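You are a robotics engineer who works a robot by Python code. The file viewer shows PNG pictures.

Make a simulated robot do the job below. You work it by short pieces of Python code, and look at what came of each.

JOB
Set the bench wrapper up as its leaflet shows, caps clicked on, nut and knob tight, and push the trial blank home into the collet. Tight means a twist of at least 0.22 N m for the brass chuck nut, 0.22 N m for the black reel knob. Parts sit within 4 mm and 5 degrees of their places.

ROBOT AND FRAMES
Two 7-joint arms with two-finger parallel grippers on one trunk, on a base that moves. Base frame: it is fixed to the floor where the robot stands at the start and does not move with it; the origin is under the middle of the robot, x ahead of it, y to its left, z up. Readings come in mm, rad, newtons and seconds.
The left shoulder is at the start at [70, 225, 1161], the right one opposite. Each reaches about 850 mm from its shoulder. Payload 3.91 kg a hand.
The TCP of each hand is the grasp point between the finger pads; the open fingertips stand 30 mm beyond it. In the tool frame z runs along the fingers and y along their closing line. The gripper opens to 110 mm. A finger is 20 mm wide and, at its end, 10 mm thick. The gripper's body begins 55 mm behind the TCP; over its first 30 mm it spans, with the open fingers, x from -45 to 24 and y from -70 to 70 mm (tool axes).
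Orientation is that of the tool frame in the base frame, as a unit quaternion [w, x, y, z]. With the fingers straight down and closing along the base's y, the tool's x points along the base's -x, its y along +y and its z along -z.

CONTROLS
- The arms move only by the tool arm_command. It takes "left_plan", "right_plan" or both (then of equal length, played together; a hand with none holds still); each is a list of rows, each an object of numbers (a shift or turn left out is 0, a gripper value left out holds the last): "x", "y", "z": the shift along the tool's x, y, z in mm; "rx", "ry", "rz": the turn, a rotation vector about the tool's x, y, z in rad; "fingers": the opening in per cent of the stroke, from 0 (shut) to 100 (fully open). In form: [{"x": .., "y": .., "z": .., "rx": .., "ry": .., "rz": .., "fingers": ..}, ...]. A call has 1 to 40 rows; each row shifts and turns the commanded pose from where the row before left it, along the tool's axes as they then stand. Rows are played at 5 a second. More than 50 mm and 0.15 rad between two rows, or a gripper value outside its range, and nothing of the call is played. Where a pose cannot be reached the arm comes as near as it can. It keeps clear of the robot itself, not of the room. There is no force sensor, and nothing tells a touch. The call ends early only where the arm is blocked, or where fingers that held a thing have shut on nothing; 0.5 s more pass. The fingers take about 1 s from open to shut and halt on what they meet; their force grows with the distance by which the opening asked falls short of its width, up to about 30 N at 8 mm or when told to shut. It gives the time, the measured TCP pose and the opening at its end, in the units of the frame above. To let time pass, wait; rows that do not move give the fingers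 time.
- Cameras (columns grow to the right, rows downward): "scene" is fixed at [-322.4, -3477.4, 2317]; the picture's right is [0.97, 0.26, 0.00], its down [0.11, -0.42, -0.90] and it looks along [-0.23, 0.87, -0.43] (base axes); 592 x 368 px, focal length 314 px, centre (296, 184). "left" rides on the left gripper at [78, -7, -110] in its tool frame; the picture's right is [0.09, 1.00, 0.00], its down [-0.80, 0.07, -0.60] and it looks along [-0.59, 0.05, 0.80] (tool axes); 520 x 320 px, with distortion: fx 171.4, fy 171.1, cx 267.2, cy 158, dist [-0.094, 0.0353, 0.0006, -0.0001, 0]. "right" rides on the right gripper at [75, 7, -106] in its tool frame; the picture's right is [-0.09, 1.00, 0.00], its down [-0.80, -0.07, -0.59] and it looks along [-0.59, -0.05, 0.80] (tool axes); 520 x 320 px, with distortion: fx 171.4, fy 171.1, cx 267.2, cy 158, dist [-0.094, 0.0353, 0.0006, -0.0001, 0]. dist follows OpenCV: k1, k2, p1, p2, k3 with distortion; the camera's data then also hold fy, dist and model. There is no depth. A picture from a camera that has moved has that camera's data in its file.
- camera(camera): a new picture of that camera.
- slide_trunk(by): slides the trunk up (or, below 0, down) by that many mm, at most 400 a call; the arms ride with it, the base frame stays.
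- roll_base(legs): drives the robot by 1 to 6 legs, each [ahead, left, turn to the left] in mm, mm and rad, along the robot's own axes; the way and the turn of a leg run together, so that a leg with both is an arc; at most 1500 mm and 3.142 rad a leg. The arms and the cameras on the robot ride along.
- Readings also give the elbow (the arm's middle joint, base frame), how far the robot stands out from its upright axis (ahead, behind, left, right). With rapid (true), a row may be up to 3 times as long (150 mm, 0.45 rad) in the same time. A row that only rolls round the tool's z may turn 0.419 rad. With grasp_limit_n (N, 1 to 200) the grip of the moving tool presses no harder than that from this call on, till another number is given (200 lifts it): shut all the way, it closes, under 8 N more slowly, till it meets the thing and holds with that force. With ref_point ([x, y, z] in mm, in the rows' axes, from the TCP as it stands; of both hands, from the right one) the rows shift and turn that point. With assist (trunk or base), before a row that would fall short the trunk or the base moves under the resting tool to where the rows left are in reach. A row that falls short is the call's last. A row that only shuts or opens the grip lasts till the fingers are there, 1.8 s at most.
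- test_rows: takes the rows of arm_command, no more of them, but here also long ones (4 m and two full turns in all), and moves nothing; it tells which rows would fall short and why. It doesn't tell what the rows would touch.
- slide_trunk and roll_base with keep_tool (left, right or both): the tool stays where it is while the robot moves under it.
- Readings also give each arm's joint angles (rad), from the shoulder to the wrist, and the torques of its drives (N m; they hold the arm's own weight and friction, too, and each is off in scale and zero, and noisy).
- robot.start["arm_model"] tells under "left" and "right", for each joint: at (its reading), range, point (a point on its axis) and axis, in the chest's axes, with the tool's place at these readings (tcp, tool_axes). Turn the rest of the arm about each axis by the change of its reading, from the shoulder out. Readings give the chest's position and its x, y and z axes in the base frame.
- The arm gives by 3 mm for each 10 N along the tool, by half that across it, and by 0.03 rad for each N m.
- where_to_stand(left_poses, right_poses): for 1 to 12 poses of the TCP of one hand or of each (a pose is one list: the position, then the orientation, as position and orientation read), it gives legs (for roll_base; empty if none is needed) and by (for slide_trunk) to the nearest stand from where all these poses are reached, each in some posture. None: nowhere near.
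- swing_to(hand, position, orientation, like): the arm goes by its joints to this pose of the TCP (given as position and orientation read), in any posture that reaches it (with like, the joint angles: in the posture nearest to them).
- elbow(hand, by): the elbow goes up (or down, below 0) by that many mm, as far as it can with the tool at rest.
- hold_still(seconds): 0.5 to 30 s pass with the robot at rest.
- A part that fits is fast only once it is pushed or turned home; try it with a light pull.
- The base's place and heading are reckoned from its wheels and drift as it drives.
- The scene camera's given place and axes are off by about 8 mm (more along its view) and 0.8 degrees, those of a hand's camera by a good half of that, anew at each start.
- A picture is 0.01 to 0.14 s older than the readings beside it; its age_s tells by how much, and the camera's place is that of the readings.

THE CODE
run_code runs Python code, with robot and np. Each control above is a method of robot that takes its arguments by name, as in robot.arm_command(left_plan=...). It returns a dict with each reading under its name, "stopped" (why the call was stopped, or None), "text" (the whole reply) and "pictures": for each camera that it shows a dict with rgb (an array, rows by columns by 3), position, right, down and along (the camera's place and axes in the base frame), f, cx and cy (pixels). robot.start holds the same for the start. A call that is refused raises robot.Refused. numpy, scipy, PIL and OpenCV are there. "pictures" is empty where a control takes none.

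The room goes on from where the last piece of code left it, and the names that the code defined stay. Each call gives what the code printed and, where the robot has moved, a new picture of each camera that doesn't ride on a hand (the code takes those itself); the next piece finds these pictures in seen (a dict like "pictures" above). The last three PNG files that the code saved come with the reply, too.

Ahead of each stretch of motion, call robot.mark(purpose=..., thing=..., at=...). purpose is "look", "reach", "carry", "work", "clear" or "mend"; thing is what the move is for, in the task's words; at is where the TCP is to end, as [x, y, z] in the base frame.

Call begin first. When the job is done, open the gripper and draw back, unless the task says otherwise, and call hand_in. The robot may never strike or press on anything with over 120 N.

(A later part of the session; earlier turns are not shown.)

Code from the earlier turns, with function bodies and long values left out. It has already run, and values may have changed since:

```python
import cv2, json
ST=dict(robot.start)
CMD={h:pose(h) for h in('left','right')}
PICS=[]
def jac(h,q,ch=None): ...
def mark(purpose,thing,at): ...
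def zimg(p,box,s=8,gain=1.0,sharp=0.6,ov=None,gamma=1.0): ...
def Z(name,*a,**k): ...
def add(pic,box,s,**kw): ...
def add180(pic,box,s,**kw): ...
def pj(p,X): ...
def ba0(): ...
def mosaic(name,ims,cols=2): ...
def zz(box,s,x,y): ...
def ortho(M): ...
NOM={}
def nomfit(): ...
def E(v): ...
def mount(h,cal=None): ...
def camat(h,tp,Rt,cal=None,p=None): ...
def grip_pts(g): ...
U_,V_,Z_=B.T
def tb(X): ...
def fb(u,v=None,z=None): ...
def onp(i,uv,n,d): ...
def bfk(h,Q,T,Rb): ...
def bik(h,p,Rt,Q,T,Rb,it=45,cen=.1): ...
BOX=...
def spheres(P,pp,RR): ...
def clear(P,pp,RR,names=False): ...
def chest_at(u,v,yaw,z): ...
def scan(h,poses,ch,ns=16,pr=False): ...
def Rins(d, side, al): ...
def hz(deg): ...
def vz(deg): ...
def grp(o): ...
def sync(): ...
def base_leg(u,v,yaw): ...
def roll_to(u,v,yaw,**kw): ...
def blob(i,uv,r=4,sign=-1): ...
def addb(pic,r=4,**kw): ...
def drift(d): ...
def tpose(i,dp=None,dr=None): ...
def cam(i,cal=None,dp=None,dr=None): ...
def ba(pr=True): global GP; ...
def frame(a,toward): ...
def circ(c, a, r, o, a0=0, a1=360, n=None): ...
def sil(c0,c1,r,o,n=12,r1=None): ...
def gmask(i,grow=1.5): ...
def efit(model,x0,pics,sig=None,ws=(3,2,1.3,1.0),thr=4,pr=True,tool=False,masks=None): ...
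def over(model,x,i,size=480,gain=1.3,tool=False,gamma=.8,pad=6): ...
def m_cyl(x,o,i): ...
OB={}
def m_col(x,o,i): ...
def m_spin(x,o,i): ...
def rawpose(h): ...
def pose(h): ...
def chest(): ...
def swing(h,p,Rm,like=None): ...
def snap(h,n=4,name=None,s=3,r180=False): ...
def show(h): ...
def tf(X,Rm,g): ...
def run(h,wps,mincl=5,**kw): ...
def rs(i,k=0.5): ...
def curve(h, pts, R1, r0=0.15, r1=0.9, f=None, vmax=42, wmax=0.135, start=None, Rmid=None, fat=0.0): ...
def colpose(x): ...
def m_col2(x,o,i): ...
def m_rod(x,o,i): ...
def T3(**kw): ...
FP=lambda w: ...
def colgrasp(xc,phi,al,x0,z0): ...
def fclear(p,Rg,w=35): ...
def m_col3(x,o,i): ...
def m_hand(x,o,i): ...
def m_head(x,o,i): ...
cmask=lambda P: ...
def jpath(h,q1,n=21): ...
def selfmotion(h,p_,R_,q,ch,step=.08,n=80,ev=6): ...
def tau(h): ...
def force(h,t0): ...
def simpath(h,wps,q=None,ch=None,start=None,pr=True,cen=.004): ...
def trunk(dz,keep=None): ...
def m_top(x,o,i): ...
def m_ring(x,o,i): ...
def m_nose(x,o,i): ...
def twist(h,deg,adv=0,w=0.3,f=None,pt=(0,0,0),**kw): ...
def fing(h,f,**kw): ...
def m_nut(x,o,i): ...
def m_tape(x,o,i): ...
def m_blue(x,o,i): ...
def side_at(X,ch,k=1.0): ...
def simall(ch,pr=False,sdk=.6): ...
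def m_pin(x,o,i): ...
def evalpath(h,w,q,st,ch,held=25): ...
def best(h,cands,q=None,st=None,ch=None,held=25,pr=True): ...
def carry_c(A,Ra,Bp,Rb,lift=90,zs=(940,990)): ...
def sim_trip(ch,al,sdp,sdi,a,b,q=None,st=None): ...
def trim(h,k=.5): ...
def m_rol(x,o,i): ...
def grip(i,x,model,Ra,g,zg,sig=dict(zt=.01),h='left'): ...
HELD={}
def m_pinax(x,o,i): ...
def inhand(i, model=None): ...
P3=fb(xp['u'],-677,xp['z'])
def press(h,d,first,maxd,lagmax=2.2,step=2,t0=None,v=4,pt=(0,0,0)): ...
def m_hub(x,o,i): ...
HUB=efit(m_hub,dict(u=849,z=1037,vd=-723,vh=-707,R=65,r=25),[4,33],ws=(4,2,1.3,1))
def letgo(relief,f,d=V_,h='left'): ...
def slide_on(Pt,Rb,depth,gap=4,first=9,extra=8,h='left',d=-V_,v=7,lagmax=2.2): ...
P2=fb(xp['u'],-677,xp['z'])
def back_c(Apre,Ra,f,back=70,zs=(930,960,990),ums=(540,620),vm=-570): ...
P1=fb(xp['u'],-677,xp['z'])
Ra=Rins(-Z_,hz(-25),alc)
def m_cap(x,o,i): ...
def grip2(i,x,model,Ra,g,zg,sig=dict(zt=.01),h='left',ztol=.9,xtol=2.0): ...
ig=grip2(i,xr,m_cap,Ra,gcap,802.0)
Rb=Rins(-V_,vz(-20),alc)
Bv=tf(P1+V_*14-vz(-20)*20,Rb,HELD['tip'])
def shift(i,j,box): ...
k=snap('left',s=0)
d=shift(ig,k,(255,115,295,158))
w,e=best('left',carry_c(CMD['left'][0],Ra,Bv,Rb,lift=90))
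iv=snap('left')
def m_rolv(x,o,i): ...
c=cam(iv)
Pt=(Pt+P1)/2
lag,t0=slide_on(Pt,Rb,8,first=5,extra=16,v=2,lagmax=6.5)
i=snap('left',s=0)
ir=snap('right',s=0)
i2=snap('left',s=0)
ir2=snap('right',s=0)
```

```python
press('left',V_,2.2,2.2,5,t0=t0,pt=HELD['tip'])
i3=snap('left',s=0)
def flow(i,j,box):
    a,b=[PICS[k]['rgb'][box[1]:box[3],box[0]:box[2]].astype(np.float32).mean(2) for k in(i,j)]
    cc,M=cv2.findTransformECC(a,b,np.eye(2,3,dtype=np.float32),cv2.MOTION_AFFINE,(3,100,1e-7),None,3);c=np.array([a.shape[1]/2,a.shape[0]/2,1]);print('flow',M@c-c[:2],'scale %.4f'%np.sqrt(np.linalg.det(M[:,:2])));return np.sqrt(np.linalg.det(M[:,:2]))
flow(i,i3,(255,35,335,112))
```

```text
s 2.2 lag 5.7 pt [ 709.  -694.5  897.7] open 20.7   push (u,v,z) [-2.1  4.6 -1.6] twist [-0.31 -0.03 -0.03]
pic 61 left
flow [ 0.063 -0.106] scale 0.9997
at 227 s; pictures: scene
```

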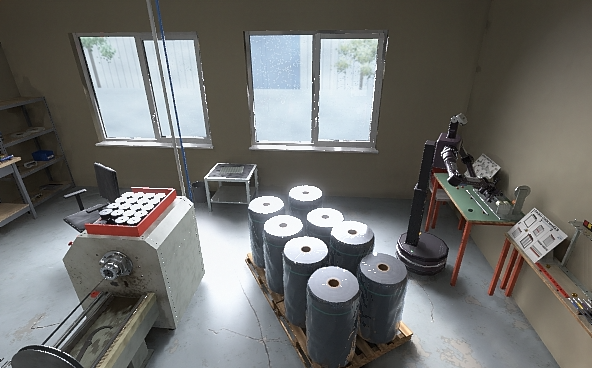

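```python
BOX['pins']=((696,-733,886),(772,-674,908))
alc=-20;gcap=np.array([-1.8,0,30.])
Ra=Rins(-Z_,hz(0),alc);A=tf(fb(525.3,-226,802.4),Ra,gcap)
mark('clear','red cap',CMD['left'][0]-CMD['left'][1][:,2]*40)
letgo(-5,38)
w,e=best('left',back_c(A+Z_*35,Ra,38,back=45));assert e['cl']>8 and e['err']<5
mark('reach','red cap',A);run('left',w+[dict()])
i=snap('left',s=0);ir=snap('right',s=0);Z('b.png',ir,(200,40,300,140),8)
xr=efit(m_cap,dict(u=525.3,v=-226,zt=815.3,r=10.7),[i],sig=dict(zt=.01),ws=(3,2,1.3));assert abs(xr['r']-10.65)<.4
ig=grip2(i,xr,m_cap,Ra,gcap,802.4);HELD['tip']=HELD['top']+HELD['ax']*17
Rb=Rins(-V_,vz(-15),alc);Bv=tf(P2+V_*14-vz(-15)*20,Rb,HELD['tip'])
w,e=best('left',carry_c(CMD['left'][0],Ra,Bv,Rb,lift=100))
```

```text
best (620, 990, 0.35, 0.98) mg 0.24 err 0 cl 32 n 20 dq 0.19 [ 0.5   1.6  -1.91  2.14  0.21 -0.67 -1.3 ]
sim left clear (30, 'spin') margin 0.24 err 0.0 [ 0.46  1.6  -1.87  2.14  0.21 -0.67 -1.3 ] elb [ 458.  -45. 1355.]
left at [ 518.1 -224.2  864.2] err [ 1.3  1.8 -2. ] rot err [-6. -2.  4.] open 38.0 
   q [ 0.405  1.602 -1.834  2.135  0.232 -0.653 -1.3  ] tau [ 2.01 10.17  0.94  5.17  0.55 -0.05 -0.03] elbow [ 452.  -40. 1357.]
pic 62 left
pic 63 right
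u=525.79(0.10) v=-226.46(0.16) zt=815.30(0.01) r=10.14(0.09) | 62:n37,0.27
Traceback (most recent call last):
  File "code91", line 10, in <module>
    xr=efit(m_cap,dict(u=525.3,v=-226,zt=815.3,r=10.7),[i],sig=dict(zt=.01),ws=(3,2,1.3));assert abs(xr['r']-10.65)<.4
                                                                                                 ^^^^^^^^^^^^^^^^^^^^^
AssertionError
at 233 s; pictures: scene, b.png
```

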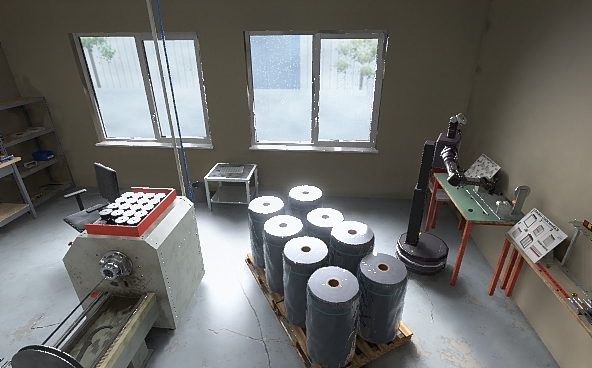

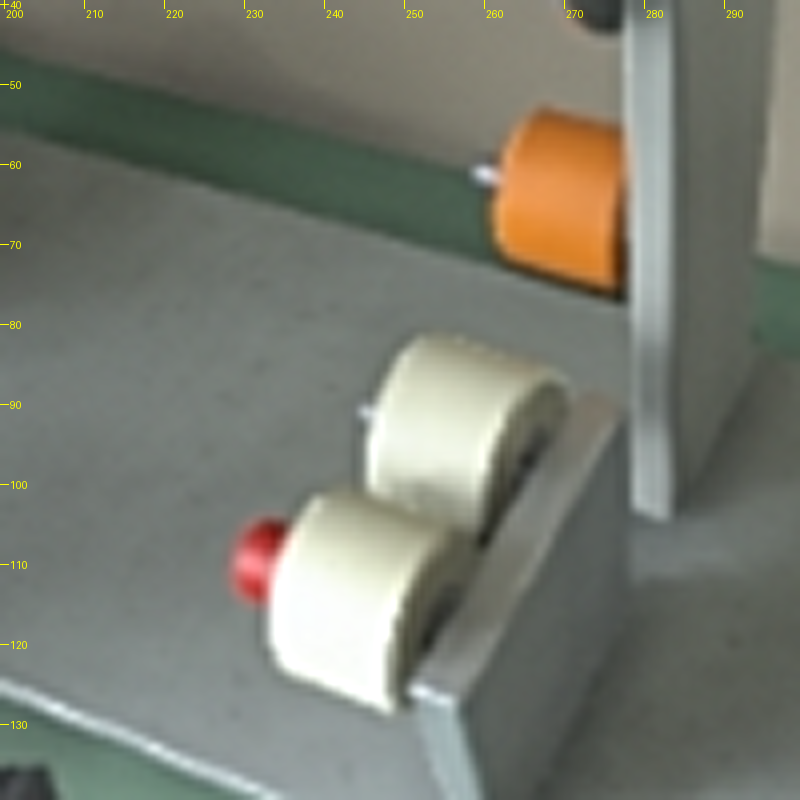

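```python
xr2=efit(m_cap,dict(xr,r=10.65),[i],sig=dict(zt=.01,r=.02),ws=(1.3,1))
mosaic('a.png',[over(m_cap,x,i,600,gain=1) for x in(xr,xr2)])
```

```text
u=525.84(0.11) v=-226.53(0.16) zt=815.30(0.01) r=10.19(0.10) | 62:n37,0.24
at 233 s; pictures: a.png
```

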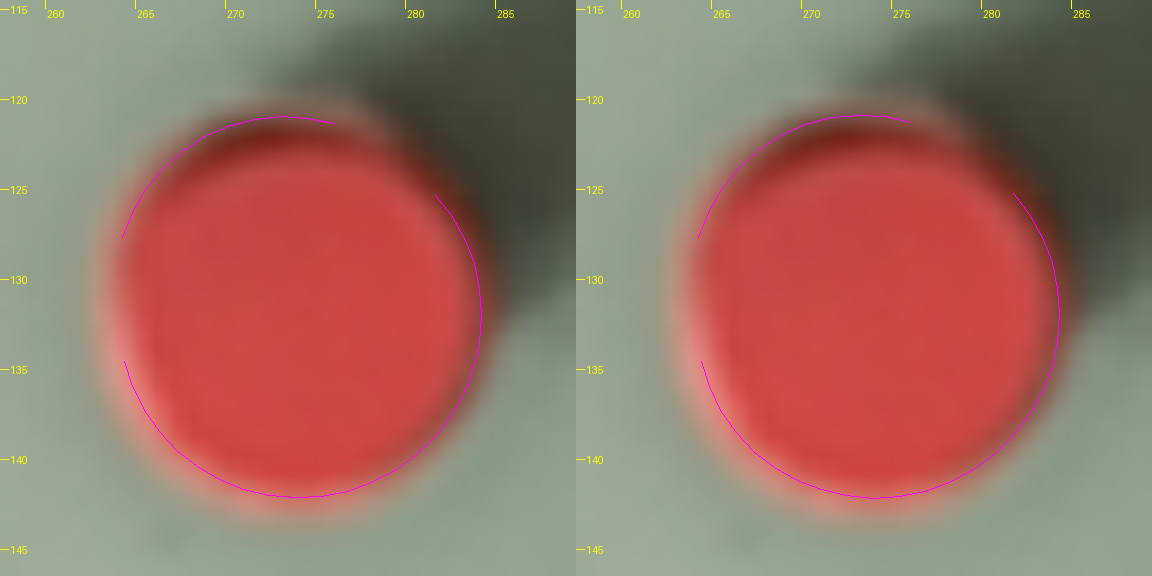

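```python
ig=grip2(i,xr,m_cap,Ra,gcap,802.3);HELD['tip']=HELD['top']+HELD['ax']*17
Rb=Rins(-V_,vz(-15),alc);Bv=tf(P2+V_*14-vz(-15)*20,Rb,HELD['tip'])
w,e=best('left',carry_c(CMD['left'][0],Ra,Bv,Rb,lift=100));assert e['cl']>8 and e['err']<5 and HELD['top'][2]<19.5 and ST['left_opening']>19
mark('carry','red cap',tf(P2-V_*16,Rb,HELD['tip']))
run('left',w+[dict()])
iv=snap('left',s=0);ir=snap('right',s=0);shift(ig,iv,(255,115,295,160));c=cam(iv)
mosaic('a.png',[zimg(iv,(235,70,315,160),9,1.2,ov=[(pj(c,circ(P2-V_*1.5,V_,4.2,c['position'])),'magenta')]),zimg(ir,(200,50,290,140),9)])
```

```text
sim left clear (71, 'table') margin 0.42 err 0.0 [ 0.4   1.49 -1.84  2.02  0.24 -0.66 -1.28] elb [ 468.  -53. 1323.]
left at [ 516.1 -226.1  831.2] err [-1.1  0.4  0.1] rot err [-0.  2. -3.] open 38.0 
   q [ 0.384  1.491 -1.838  2.023  0.253 -0.656 -1.292] tau [ 1.95 10.11  0.44  4.13  0.58 -0.17 -0.05] elbow [ 462.  -45. 1329.]
pic 64 left
u=525.47(0.07) v=-226.28(0.08) zt=815.30(0.01) r=10.80(0.05) | 64:n35,0.18
off [ 0.485 -0.198 -0.254]
left at [ 515.9 -225.8  831.2] err [-1.3  0.7  0.1] rot err [-0.  4. -3.] open 20.7 
   q [ 0.386  1.492 -1.838  2.023  0.25  -0.656 -1.292] tau [3.18 8.63 1.03 5.1  0.56 0.09 0.  ] elbow [ 462.  -45. 1329.]
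pic 65 left
u=525.52(0.08) v=-225.58(0.19) zt=815.30(0.01) r=10.68(0.07) | 65:n20,0.18
axis [-0.338  0.004  0.941] top [ 3.297 -0.17  18.302] lowest corner z 799.7934174584531
best (660, -610, 940, 0.4) mg 0.20 err 0 cl 33 n 22 dq 0.29 [ 0.48  0.63 -1.33  1.16  0.41  0.5  -0.42]
sim left clear (33, 'plate') margin 0.20 err 0.0 [ 0.47  0.63 -1.31  1.16  0.39  0.5  -0.43] elb [ 512. -221. 1143.]
left at [ 731.2 -632.9  902.5] err [-0.8 -3.  -2. ] rot err [ 4.  1. -4.] open 20.7 
   q [ 0.511  0.644 -1.398  1.169  0.459  0.476 -0.377] tau [13.28  2.42  4.95  5.32  1.51  0.49 -0.07] elbow [ 519. -215. 1152.]
pic 66 left
pic 67 right
red shift [-1.205  1.821  0.585]
at 240 s; pictures: scene, g.png, a.png
```

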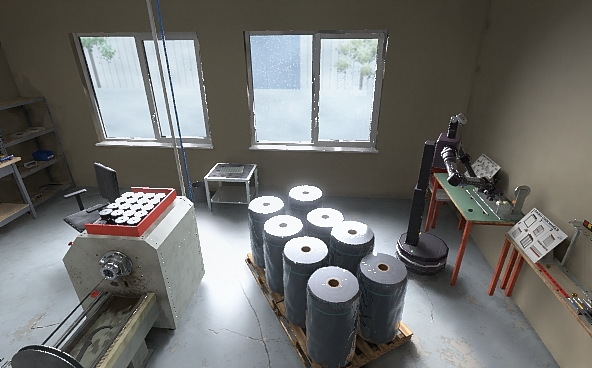

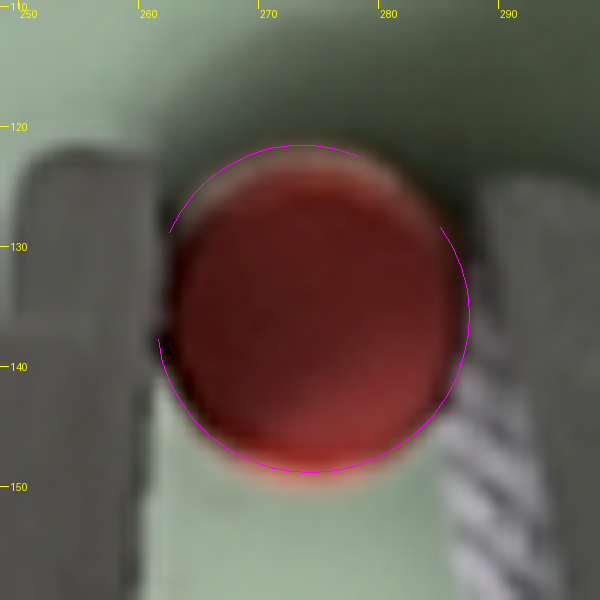

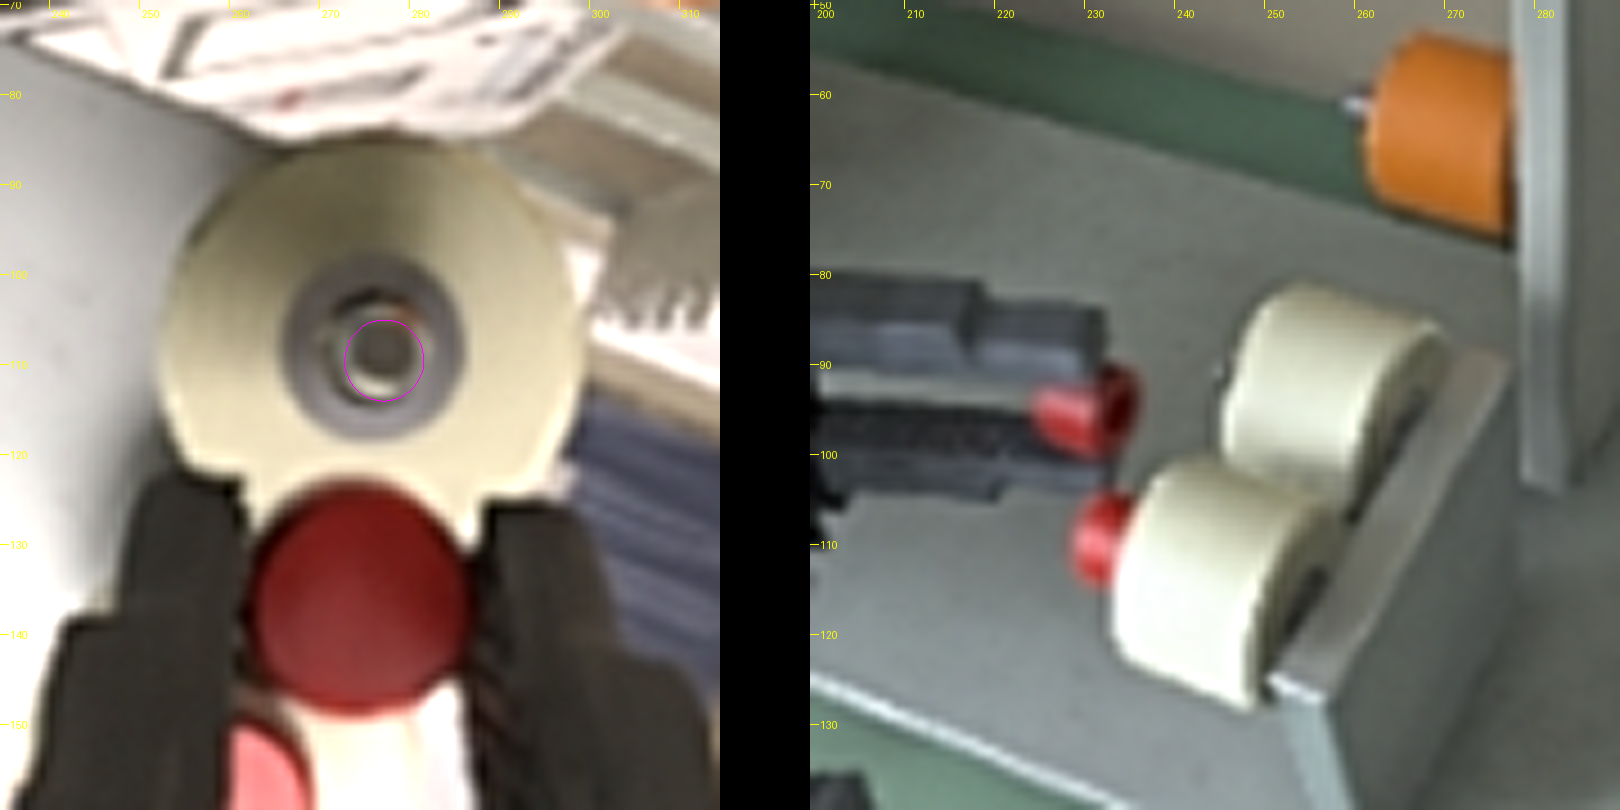

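```python
Pt=onp(iv,(277,108.6),V_,-677);print(tb(Pt));Pt=(Pt+P2)/2
rs(iv,.5)
lag,t0=slide_on(Pt,Rb,18,first=5,extra=10,v=2.2,lagmax=7.5)
i=snap('left',s=0)
press('left',V_,lag+5,lag+5,9,t0=t0,v=3.3,pt=HELD['tip'])
i2=snap('left',s=0);ir=snap('right',s=0);flow(i,i2,(225,35,335,112));mosaic('a.png',[zimg(i2,(235,85,315,175),9,1.2),zimg(ir,(200,50,290,140),9)])
```

```text
[ 761.241 -677.     896.096]
sim left clear (27, 'plate') margin 0.97 err 0.0 [ 0.54  0.57 -1.38  1.04  0.43  0.52 -0.35] elb [ 524. -243. 1142.]
left at [ 750.6 -640.7  899.5] err [-1.1 -0.7  0.5] rot err [-2.  0.  3.] open 20.7 
   q [ 0.532  0.578 -1.374  1.056  0.442  0.522 -0.358] tau [13.48  3.22  4.75  5.61  1.57  0.51 -0.07] elbow [ 521. -233. 1146.]
pic 68 left
tip off [-1.465  3.002  0.006]
   push (u,v,z) [ 0.4 -2.8 -1.3] twist [-0.08 -0.07  0.02]
lag 0.7113227328239429
s 13.0 lag 3.3 pt [ 761.5 -691.7  897.7] open 20.7   push (u,v,z) [ 0.9 -7.3 -4.3] twist [-0.19 -0.   -0.16]
s 15.0 lag 5.2 pt [ 761.5 -691.8  897.7] open 20.7   push (u,v,z) [  1.1 -11.9  -5.8] twist [-0.18 -0.06 -0.18]
s 17.0 lag 7.0 pt [ 761.7 -692.   897.7] open 20.7   push (u,v,z) [  0.9 -12.7  -5.3] twist [-0.22 -0.03 -0.01]
s 19.0 lag 9.0 pt [ 761.8 -692.   897.7] open 20.7   push (u,v,z) [  2.1 -15.3  -6.8] twist [-0.2   0.   -0.19]
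pic 69 left
s 14.0 lag 4.9 pt [ 761.7 -691.9  897.7] open 20.7   push (u,v,z) [-4.8  5.4 -0.3] twist [-0.08 -0.02  0.06]
pic 70 left
pic 71 right
flow [ 0.252 -0.311] scale 0.9983
at 246 s; pictures: scene, a.png
```

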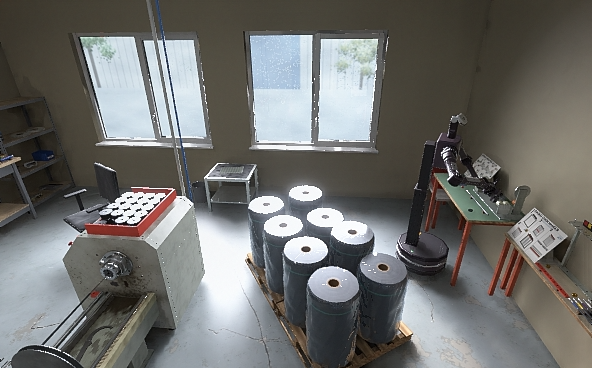

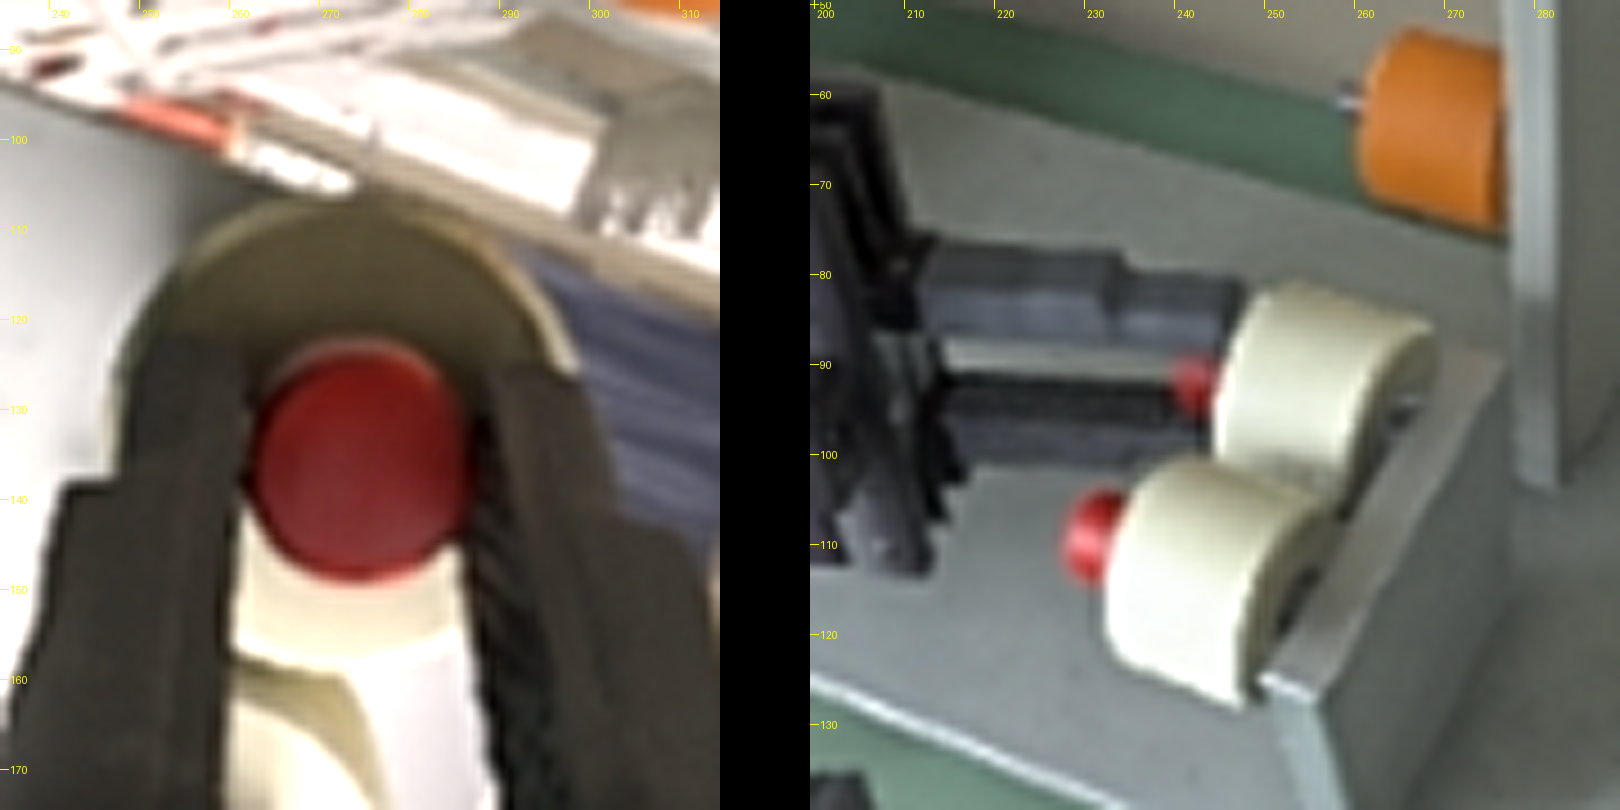

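```python
tip1=np.array([1.755,0.086,17.692])+17*np.array([-0.243,0.002,0.97])
for k,tip in((57,tip1),(59,tip1),(61,tip1),(69,HELD['tip']),(70,HELD['tip'])):
    p=PICS[k];t,R_=NOM['left'];tp,tR=tpose(k);print(k,tb(tp+tR@tip),'cam-tcp',tb(p['position']-p['_R']@R_.T@t-p['tp']))
def m_rr(x,o,i):
    c=HT+np.array([x['a'],x['b'],0])+HA*x['c'];return [circ(c,HA,24.9,o,-125,-55),circ(c,HA,24.9,o,55,125),circ(c,HA,24.9,o,140,220)]
ims=[]
for k,HT,HA in((59,tip1,np.array([-0.243,0.002,0.97])),(70,HELD['tip'],HELD['ax'])):
    x=efit(m_rr,dict(a=0,b=0,c=2),[k],tool=True,ws=(2,1));ims.append(over(m_rr,x,k,700,tool=True,gain=1.))
mosaic('a.png',ims)
def m_capside(x,o,i):
    c=lambda v:fb(x['u'],v,x['z']);return [circ(c(-694.5),V_,24.9,o,-70,70),circ(c(-729),V_,24.9,o,-100,100),circ(c(x['vc']),V_,10.4,o,*AR)]
AR=(-35,35)
for k,Pt in((60,P1),(71,P1),(71,P2)): efit(m_capside,dict(u=tb(Pt)[0],z=tb(Pt)[2],vc=-677),[k],ws=(2,1))
```

```text
57 [ 709.495 -693.15   897.714] cam-tcp [1.049 2.657 0.345]
59 [ 709.451 -693.142  897.723] cam-tcp [1.069 2.691 0.377]
61 [ 708.716 -693.809  897.363] cam-tcp [-0.458  1.343 -0.484]
69 [ 761.571 -692.332  897.523] cam-tcp [-0.292 -0.664 -0.183]
70 [ 762.308 -691.572  897.384] cam-tcp [ 1.172  0.76  -0.597]
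a=-0.40(0.22) b=-0.46(0.14) c=3.55(0.53) | 59:n11,0.12
a=-0.80(0.19) b=-0.18(0.18) c=3.25(0.59) | 70:n10,0.06
u=708.02(0.22) z=902.40(0.31) vc=-675.33(0.36) | 60:n44,0.19
u=707.16(0.48) z=898.94(0.35) vc=-675.21(0.37) | 71:n45,0.33
u=757.54(0.34) z=898.77(0.36) vc=-675.97(0.43) | 71:n42,0.23
at 246 s; pictures: a.png
```

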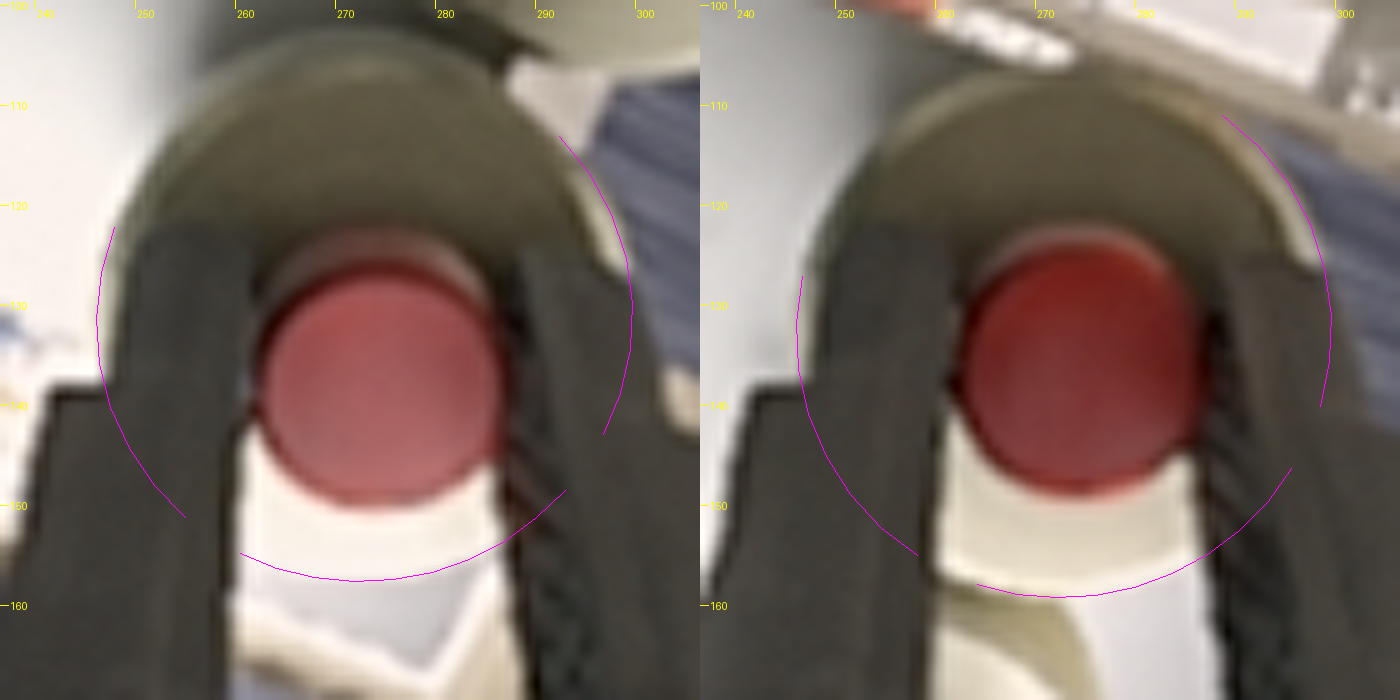

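```python
Ra=Rins(-Z_,hz(20),alc);A=tf(fb(588.9,-191.7,802.3),Ra,gcap)
mark('clear','red cap',CMD['left'][0]-CMD['left'][1][:,2]*40)
letgo(-4.5,34)
p0,R0_=CMD['left']
cands={(um,zm,r0):curve('left',[p0+V_*38-U_*22+Z_*8,fb(um,-590,zm),A+Z_*75,A+Z_*35],Ra,r0,r1) for um in(560,620) for zm in(950,990) for r0,r1 in((.15,.7),(.2,.95),(.35,.98))}
w,e=best('left',cands);assert e['cl']>8 and e['err']<5
mark('reach','red cap',A);run('left',w+[dict()])
i=snap('left')
xr=efit(m_cap,dict(u=588.9,v=-191.7,zt=815.3,r=10.7),[i],sig=dict(zt=.01),ws=(3,2,1.3));assert abs(xr['r']-10.5)<.6
ig=grip2(i,xr,m_cap,Ra,gcap,802.3);HELD['tip']=HELD['top']+HELD['ax']*17
Rb=Rins(-V_,vz(-62),alc);Bv=tf(P3+V_*14-vz(-62)*20,Rb,HELD['tip'])
w,e=best('left',carry_c(CMD['left'][0],Ra,Bv,Rb,lift=100,zs=(960,1000)))
```

```text
best (620, 990, 0.2) mg 0.26 err 0 cl 32 n 19 dq 0.20 [ 0.39  1.6  -1.56  2.03 -0.18 -0.66 -0.76]
sim left clear (32, 'plate') margin 0.26 err 0.0 [ 0.37  1.6  -1.54  2.03 -0.18 -0.66 -0.76] elb [ 464.  -49. 1357.]
left at [ 581.5 -195.7  865.1] err [ 0.7 -1.1 -1. ] rot err [ 1. -0.  1.] open 34.0 
   q [ 0.332  1.6   -1.501  2.032 -0.176 -0.667 -0.763] tau [ 4.44 10.71  2.79  3.62  0.35 -0.36 -0.01] elbow [ 461.  -41. 1360.]
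pic 72 left
u=588.04(0.10) v=-191.21(0.14) zt=815.30(0.01) r=10.31(0.07) | 72:n37,0.29
sim left clear (64, 'rod') margin 0.53 err 0.0 [ 0.31  1.49 -1.52  1.92 -0.13 -0.66 -0.79] elb [ 470.  -53. 1327.]
left at [ 579.9 -193.9  831.9] err [-0.1  0.3  0.8] rot err [-5. -5.  2.] open 34.0 
   q [ 0.298  1.503 -1.52   1.922 -0.101 -0.654 -0.799] tau [3.35 9.82 1.79 3.87 0.23 0.17 0.03] elbow [ 467.  -45. 1329.]
pic 73 left
u=588.77(0.07) v=-191.64(0.09) zt=815.30(0.01) r=10.85(0.06) | 73:n33,0.18
off [ 0.238 -0.045 -0.94 ]
left at [ 579.4 -193.4  831.6] err [-0.6  0.7  0.5] rot err [-1. -2.  2.] open 20.8 
   q [ 0.3    1.503 -1.52   1.922 -0.106 -0.658 -0.798] tau [4.31 8.77 2.46 3.87 0.59 0.24 0.  ] elbow [ 467.  -45. 1329.]
pic 74 left
u=587.53(0.13) v=-189.81(0.15) zt=815.30(0.01) r=10.75(0.11) | 74:n16,0.11
axis [-0.343  0.003  0.939] top [ 2.705 -0.279 18.624] lowest corner z 800.2507853934312
best (600, -610, 960, 0.15) mg 0.27 err 0 cl 36 n 22 dq 0.19 [ 0.73  0.61 -1.16  0.96 -0.27  0.57  0.21]
at 255 s; pictures: scene, l.png, g.png
```

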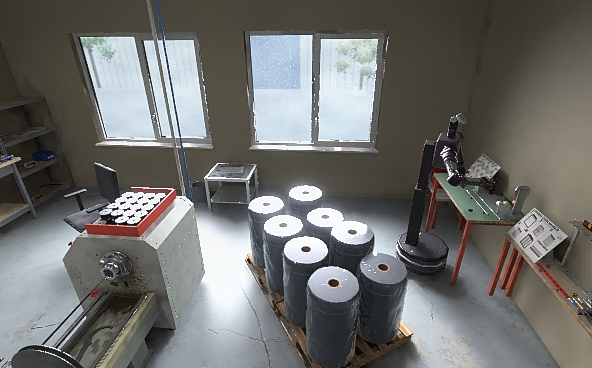

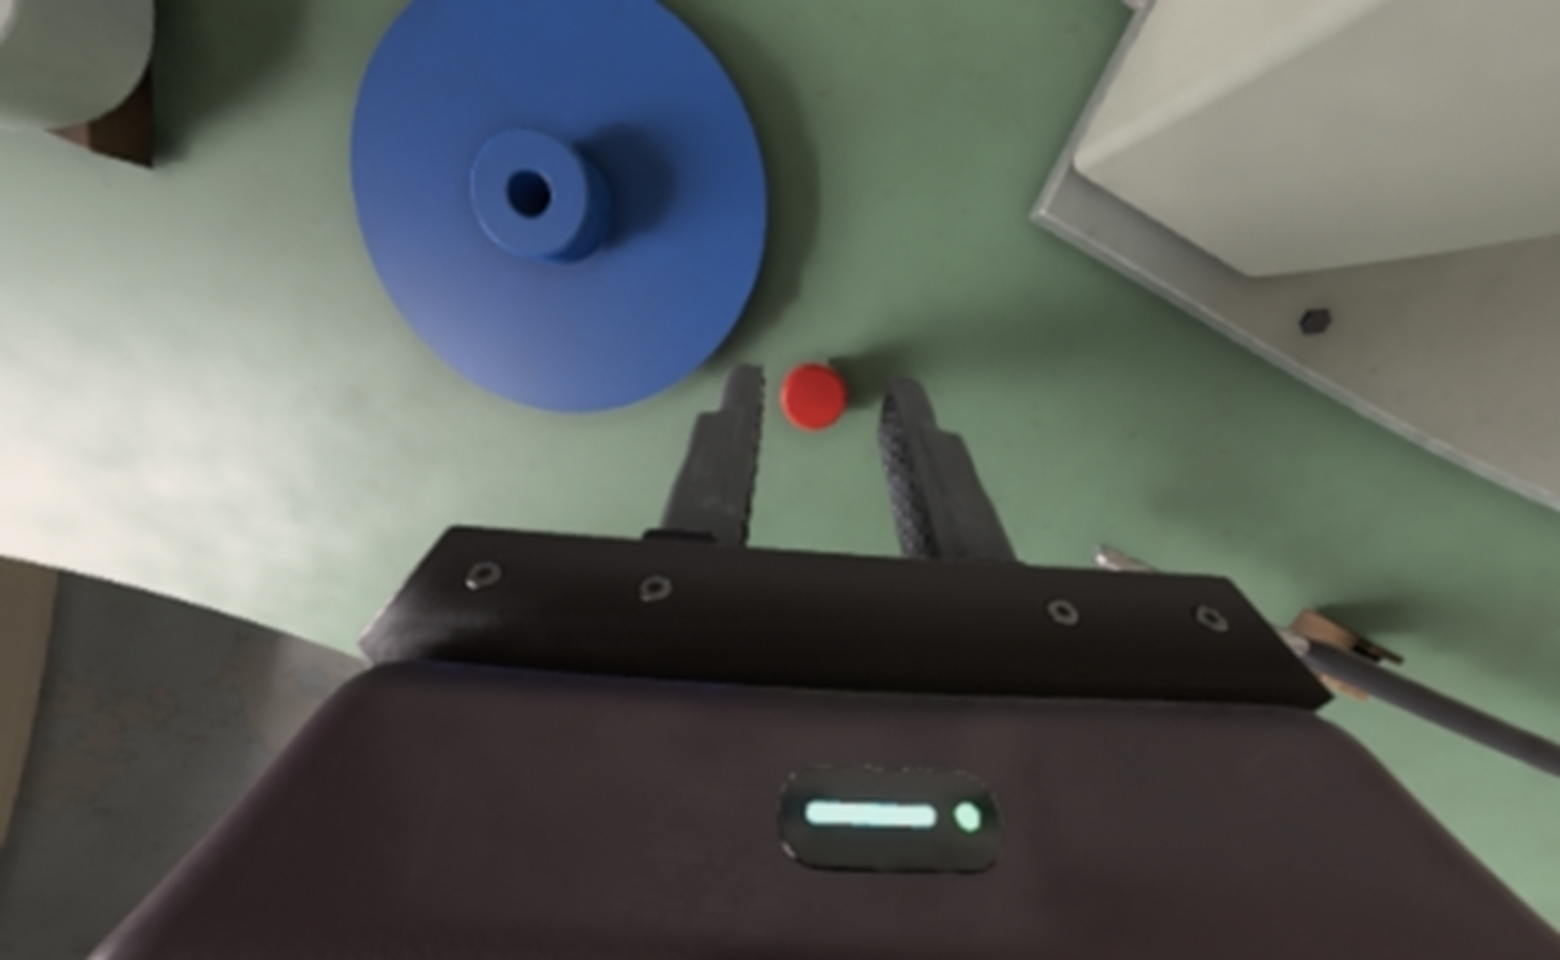

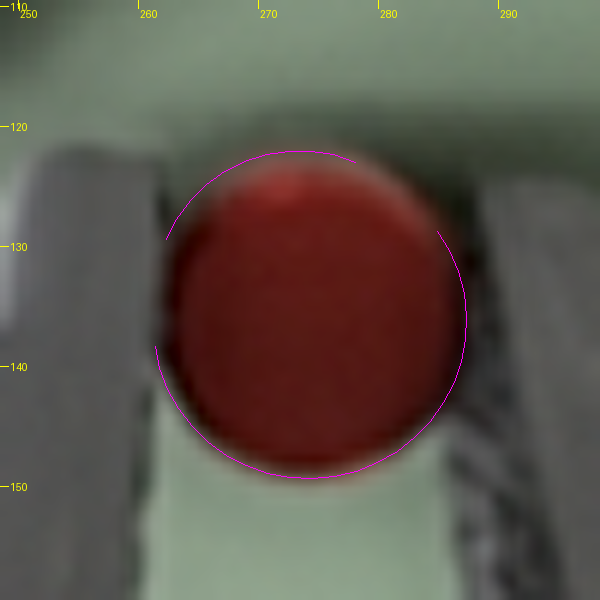

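```python
BOX['stud']=((830,-726,1008),(880,-668,1058))
HELD['top'][1]=0;HELD['top'][0]+=.2;HELD['tip']=HELD['top']+HELD['ax']*17
mark('carry','red cap',tf(P3-V_*16,Rb,HELD['tip']))
run('left',w+[dict()])
iv=snap('left');ir=snap('right',s=0);c=cam(iv)
mosaic('a.png',[zimg(iv,(235,70,315,160),9,1.2,ov=[(pj(c,circ(P3-V_*1.5,V_,4.2,c['position'])),'magenta')]),zimg(ir,(200,30,290,120),9)])
```

```text
sim left clear (35, 'spin') margin 0.27 err 0.0 [ 0.73  0.61 -1.15  0.96 -0.27  0.57  0.21] elb [ 562. -248. 1181.]
left at [ 823.1 -629.4  941.9] err [-0.5  0.   2. ] rot err [-8. -1. -3.] open 20.8 
   q [ 0.737  0.641 -1.21   1.007 -0.202  0.576  0.264] tau [16.08  3.94  6.1   5.29  1.35  0.63 -0.05] elbow [ 562. -232. 1185.]
pic 75 left
pic 76 right
at 260 s; pictures: scene, l.png, a.png
```

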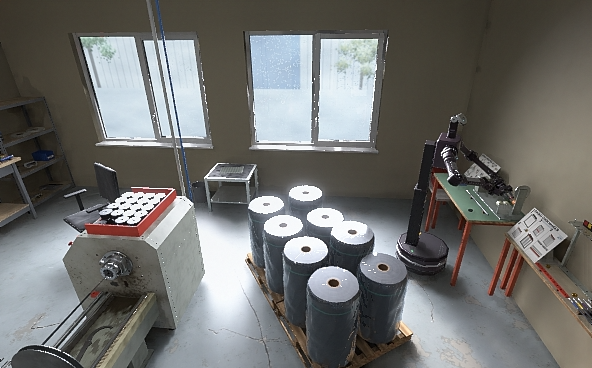

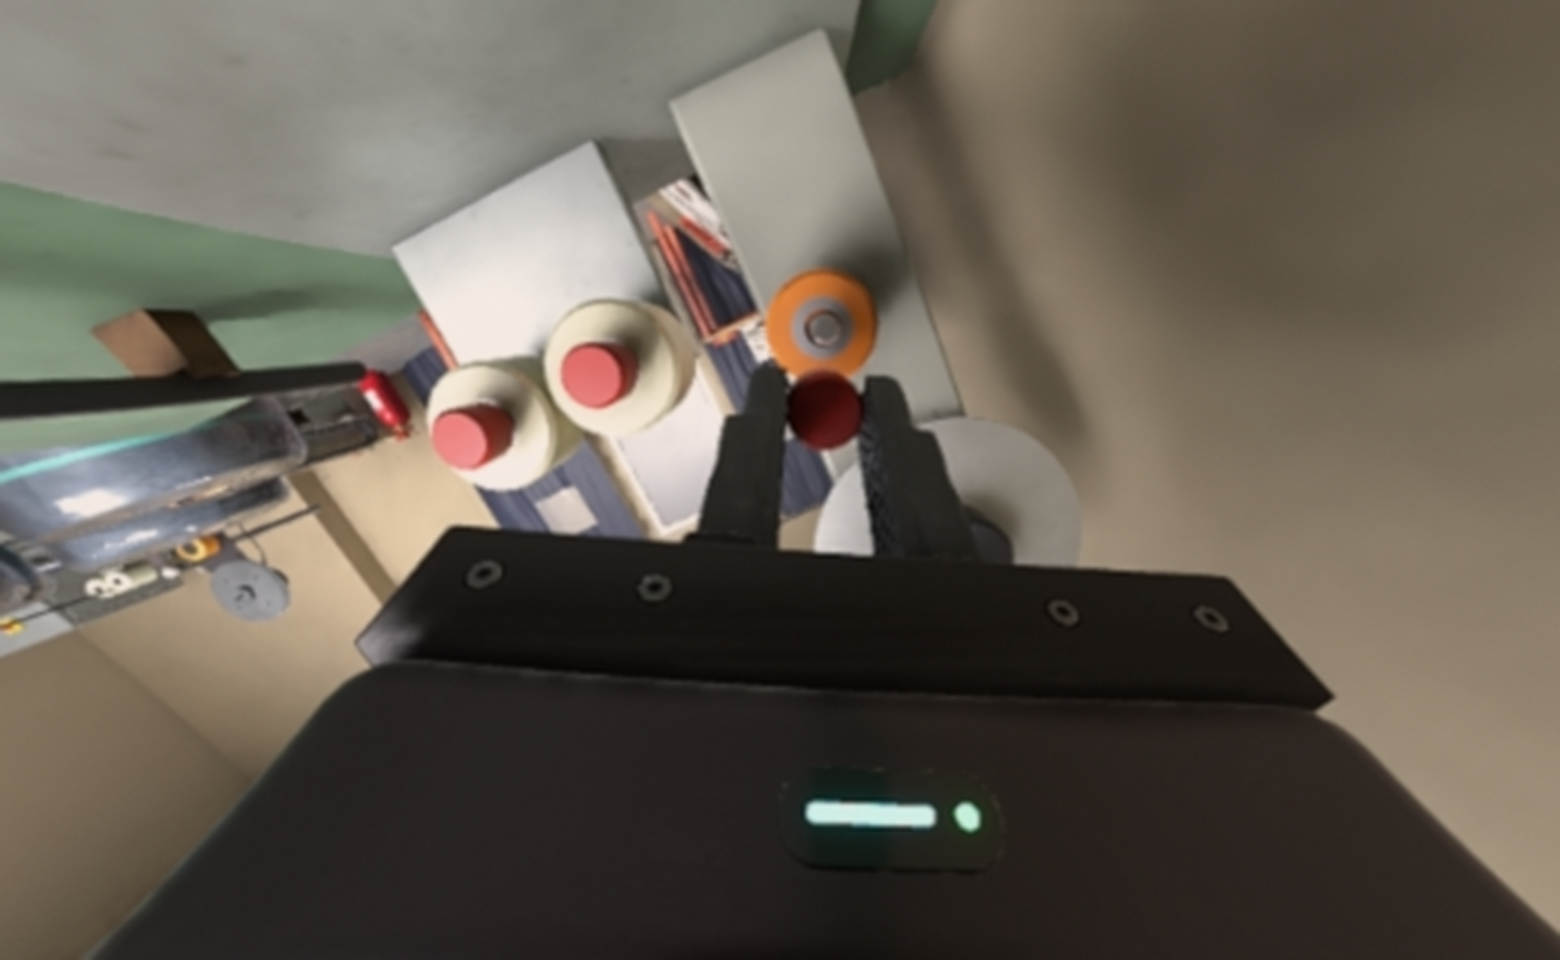

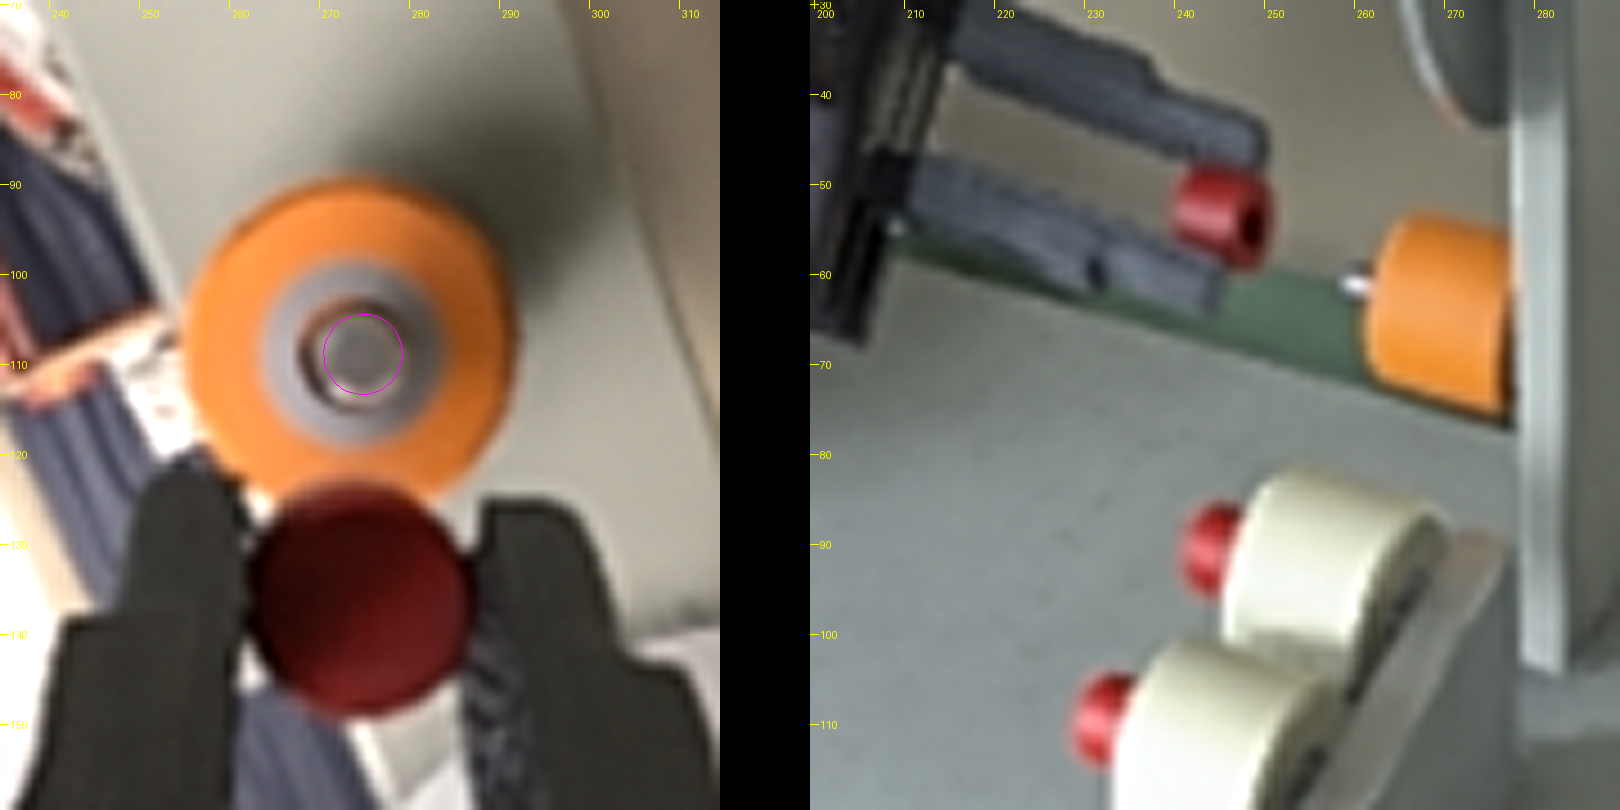

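```python
rs(iv,.5)
lag,t0=slide_on(P3,Rb,20,first=5,extra=8,v=2.2,lagmax=7)
i=snap('left',s=0)
press('left',V_,lag+5,lag+5,9,t0=t0,v=3.3,pt=HELD['tip'])
i2=snap('left',s=0);ir=snap('right',s=0);flow(i,i2,(225,35,335,112));mosaic('a.png',[zimg(i2,(235,85,315,175),9,1.2),zimg(ir,(200,30,290,120),9)])
OB['tape']=efit(m_tape,OB['tape'],[0,1,9,18,29,30]);OB['blue']=efit(m_blue,OB['blue'],[1,9,18,29,72])
HUB=efit(m_hub,HUB,[33,40,46,54],ws=(2,1.3,1))
def m_stud(x,o,i):
    c=lambda v:fb(HUB['u'],v,HUB['z']);return sil(c(-705),c(x['v1']-2),x['r1'],o,8)+sil(c(x['v1']+4),c(x['v2']-1),x['r2'],o,8)+[circ(c(x['v2']-.8),V_,x['r2']-.3,o,120,240,6)]
STUD=efit(m_stud,dict(v1=-688,v2=-670,r1=4.7,r2=4),[33,40,46],ws=(2,1),sig=dict(v1=.01))
mosaic('b.png',[over(lambda x,o,i:m_stud(x,o,i)+m_hub(HUB,o,i)[1:]+[circ(fb(HUB['u'],x['v1'],HUB['z']),V_,x['r1'],o)],STUD,k,700,gain=1.2) for k in(33,40,46,54)])
```

```text
sim left clear (49, 'spin') margin 0.79 err 0.0 [ 0.77  0.53 -1.24  0.83 -0.2   0.63  0.25] elb [ 570. -274. 1180.]
left at [ 832.7 -639.1  924.1] err [0.1 0.4 1.9] rot err [ 1. -1.  1.] open 20.8 
   q [ 0.763  0.55  -1.229  0.859 -0.202  0.62   0.246] tau [16.64  2.98  5.4   4.43  1.24  0.75 -0.06] elbow [ 565. -258. 1183.]
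pic 77 left
tip off [-0.32   4.284  1.588]
   push (u,v,z) [ 1.  -1.8 -0.3] twist [ 0.18  0.06 -0.05]
lag 0.04189404514961471
s 15.0 lag 4.9 pt [ 837.7 -692.   914.3] open 20.8   push (u,v,z) [ 1.8 -8.7 -0.7] twist [ 0.12  0.1  -0.19]
s 17.0 lag 6.8 pt [ 837.7 -692.1  914.3] open 20.8   push (u,v,z) [  2.3 -11.4  -0.7] twist [ 0.14  0.08 -0.19]
s 19.0 lag 8.3 pt [ 837.9 -692.7  915. ] open 20.7   push (u,v,z) [  2.2 -14.1  -1.5] twist [ 0.13  0.11 -0.18]
pic 78 left
s 13.3 lag 0.5 pt [ 837.3 -688.2  916.2] open 20.7   push (u,v,z) [-1.1  0.1  2.9] twist [ 0.12  0.12 -0.16]
pic 79 left
pic 80 right
flow [-0.237  0.252] scale 0.9802
u=609.98(0.07) v=77.10(0.09) zt=828.72(0.11) zb=811.24(0.15) r=55.38(0.07) ri=25.69(0.08) | 0:n58,0.11 1:n94,0.10 9:n92,0.31 18:n24,0.35 29:n97,0.39 30:n46,0.18
u=609.18(0.05) v=-92.54(0.05) zt=833.10(0.07) zd=813.32(0.09) R=65.13(0.05) r=16.44(0.05) ri=5.86(0.06) | 1:n107,0.38 9:n108,0.32 18:n98,0.31 29:n103,0.30 72:n109,0.17
u=857.04(0.12) z=1036.16(0.12) vd=-731.11(0.21) vh=-714.23(0.20) R=65.88(0.07) r=24.90(0.06) | 33:n75,0.17 40:n85,0.24 46:n80,0.17 54:n64,0.20
v1=-688.00(0.01) v2=-670.47(19.98) r1=5.73(0.09) r2=3.70(0.10) | 33:n22,0.60 40:n23,0.41 46:n22,0.22
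at 267 s; pictures: scene, a.png, b.png
```

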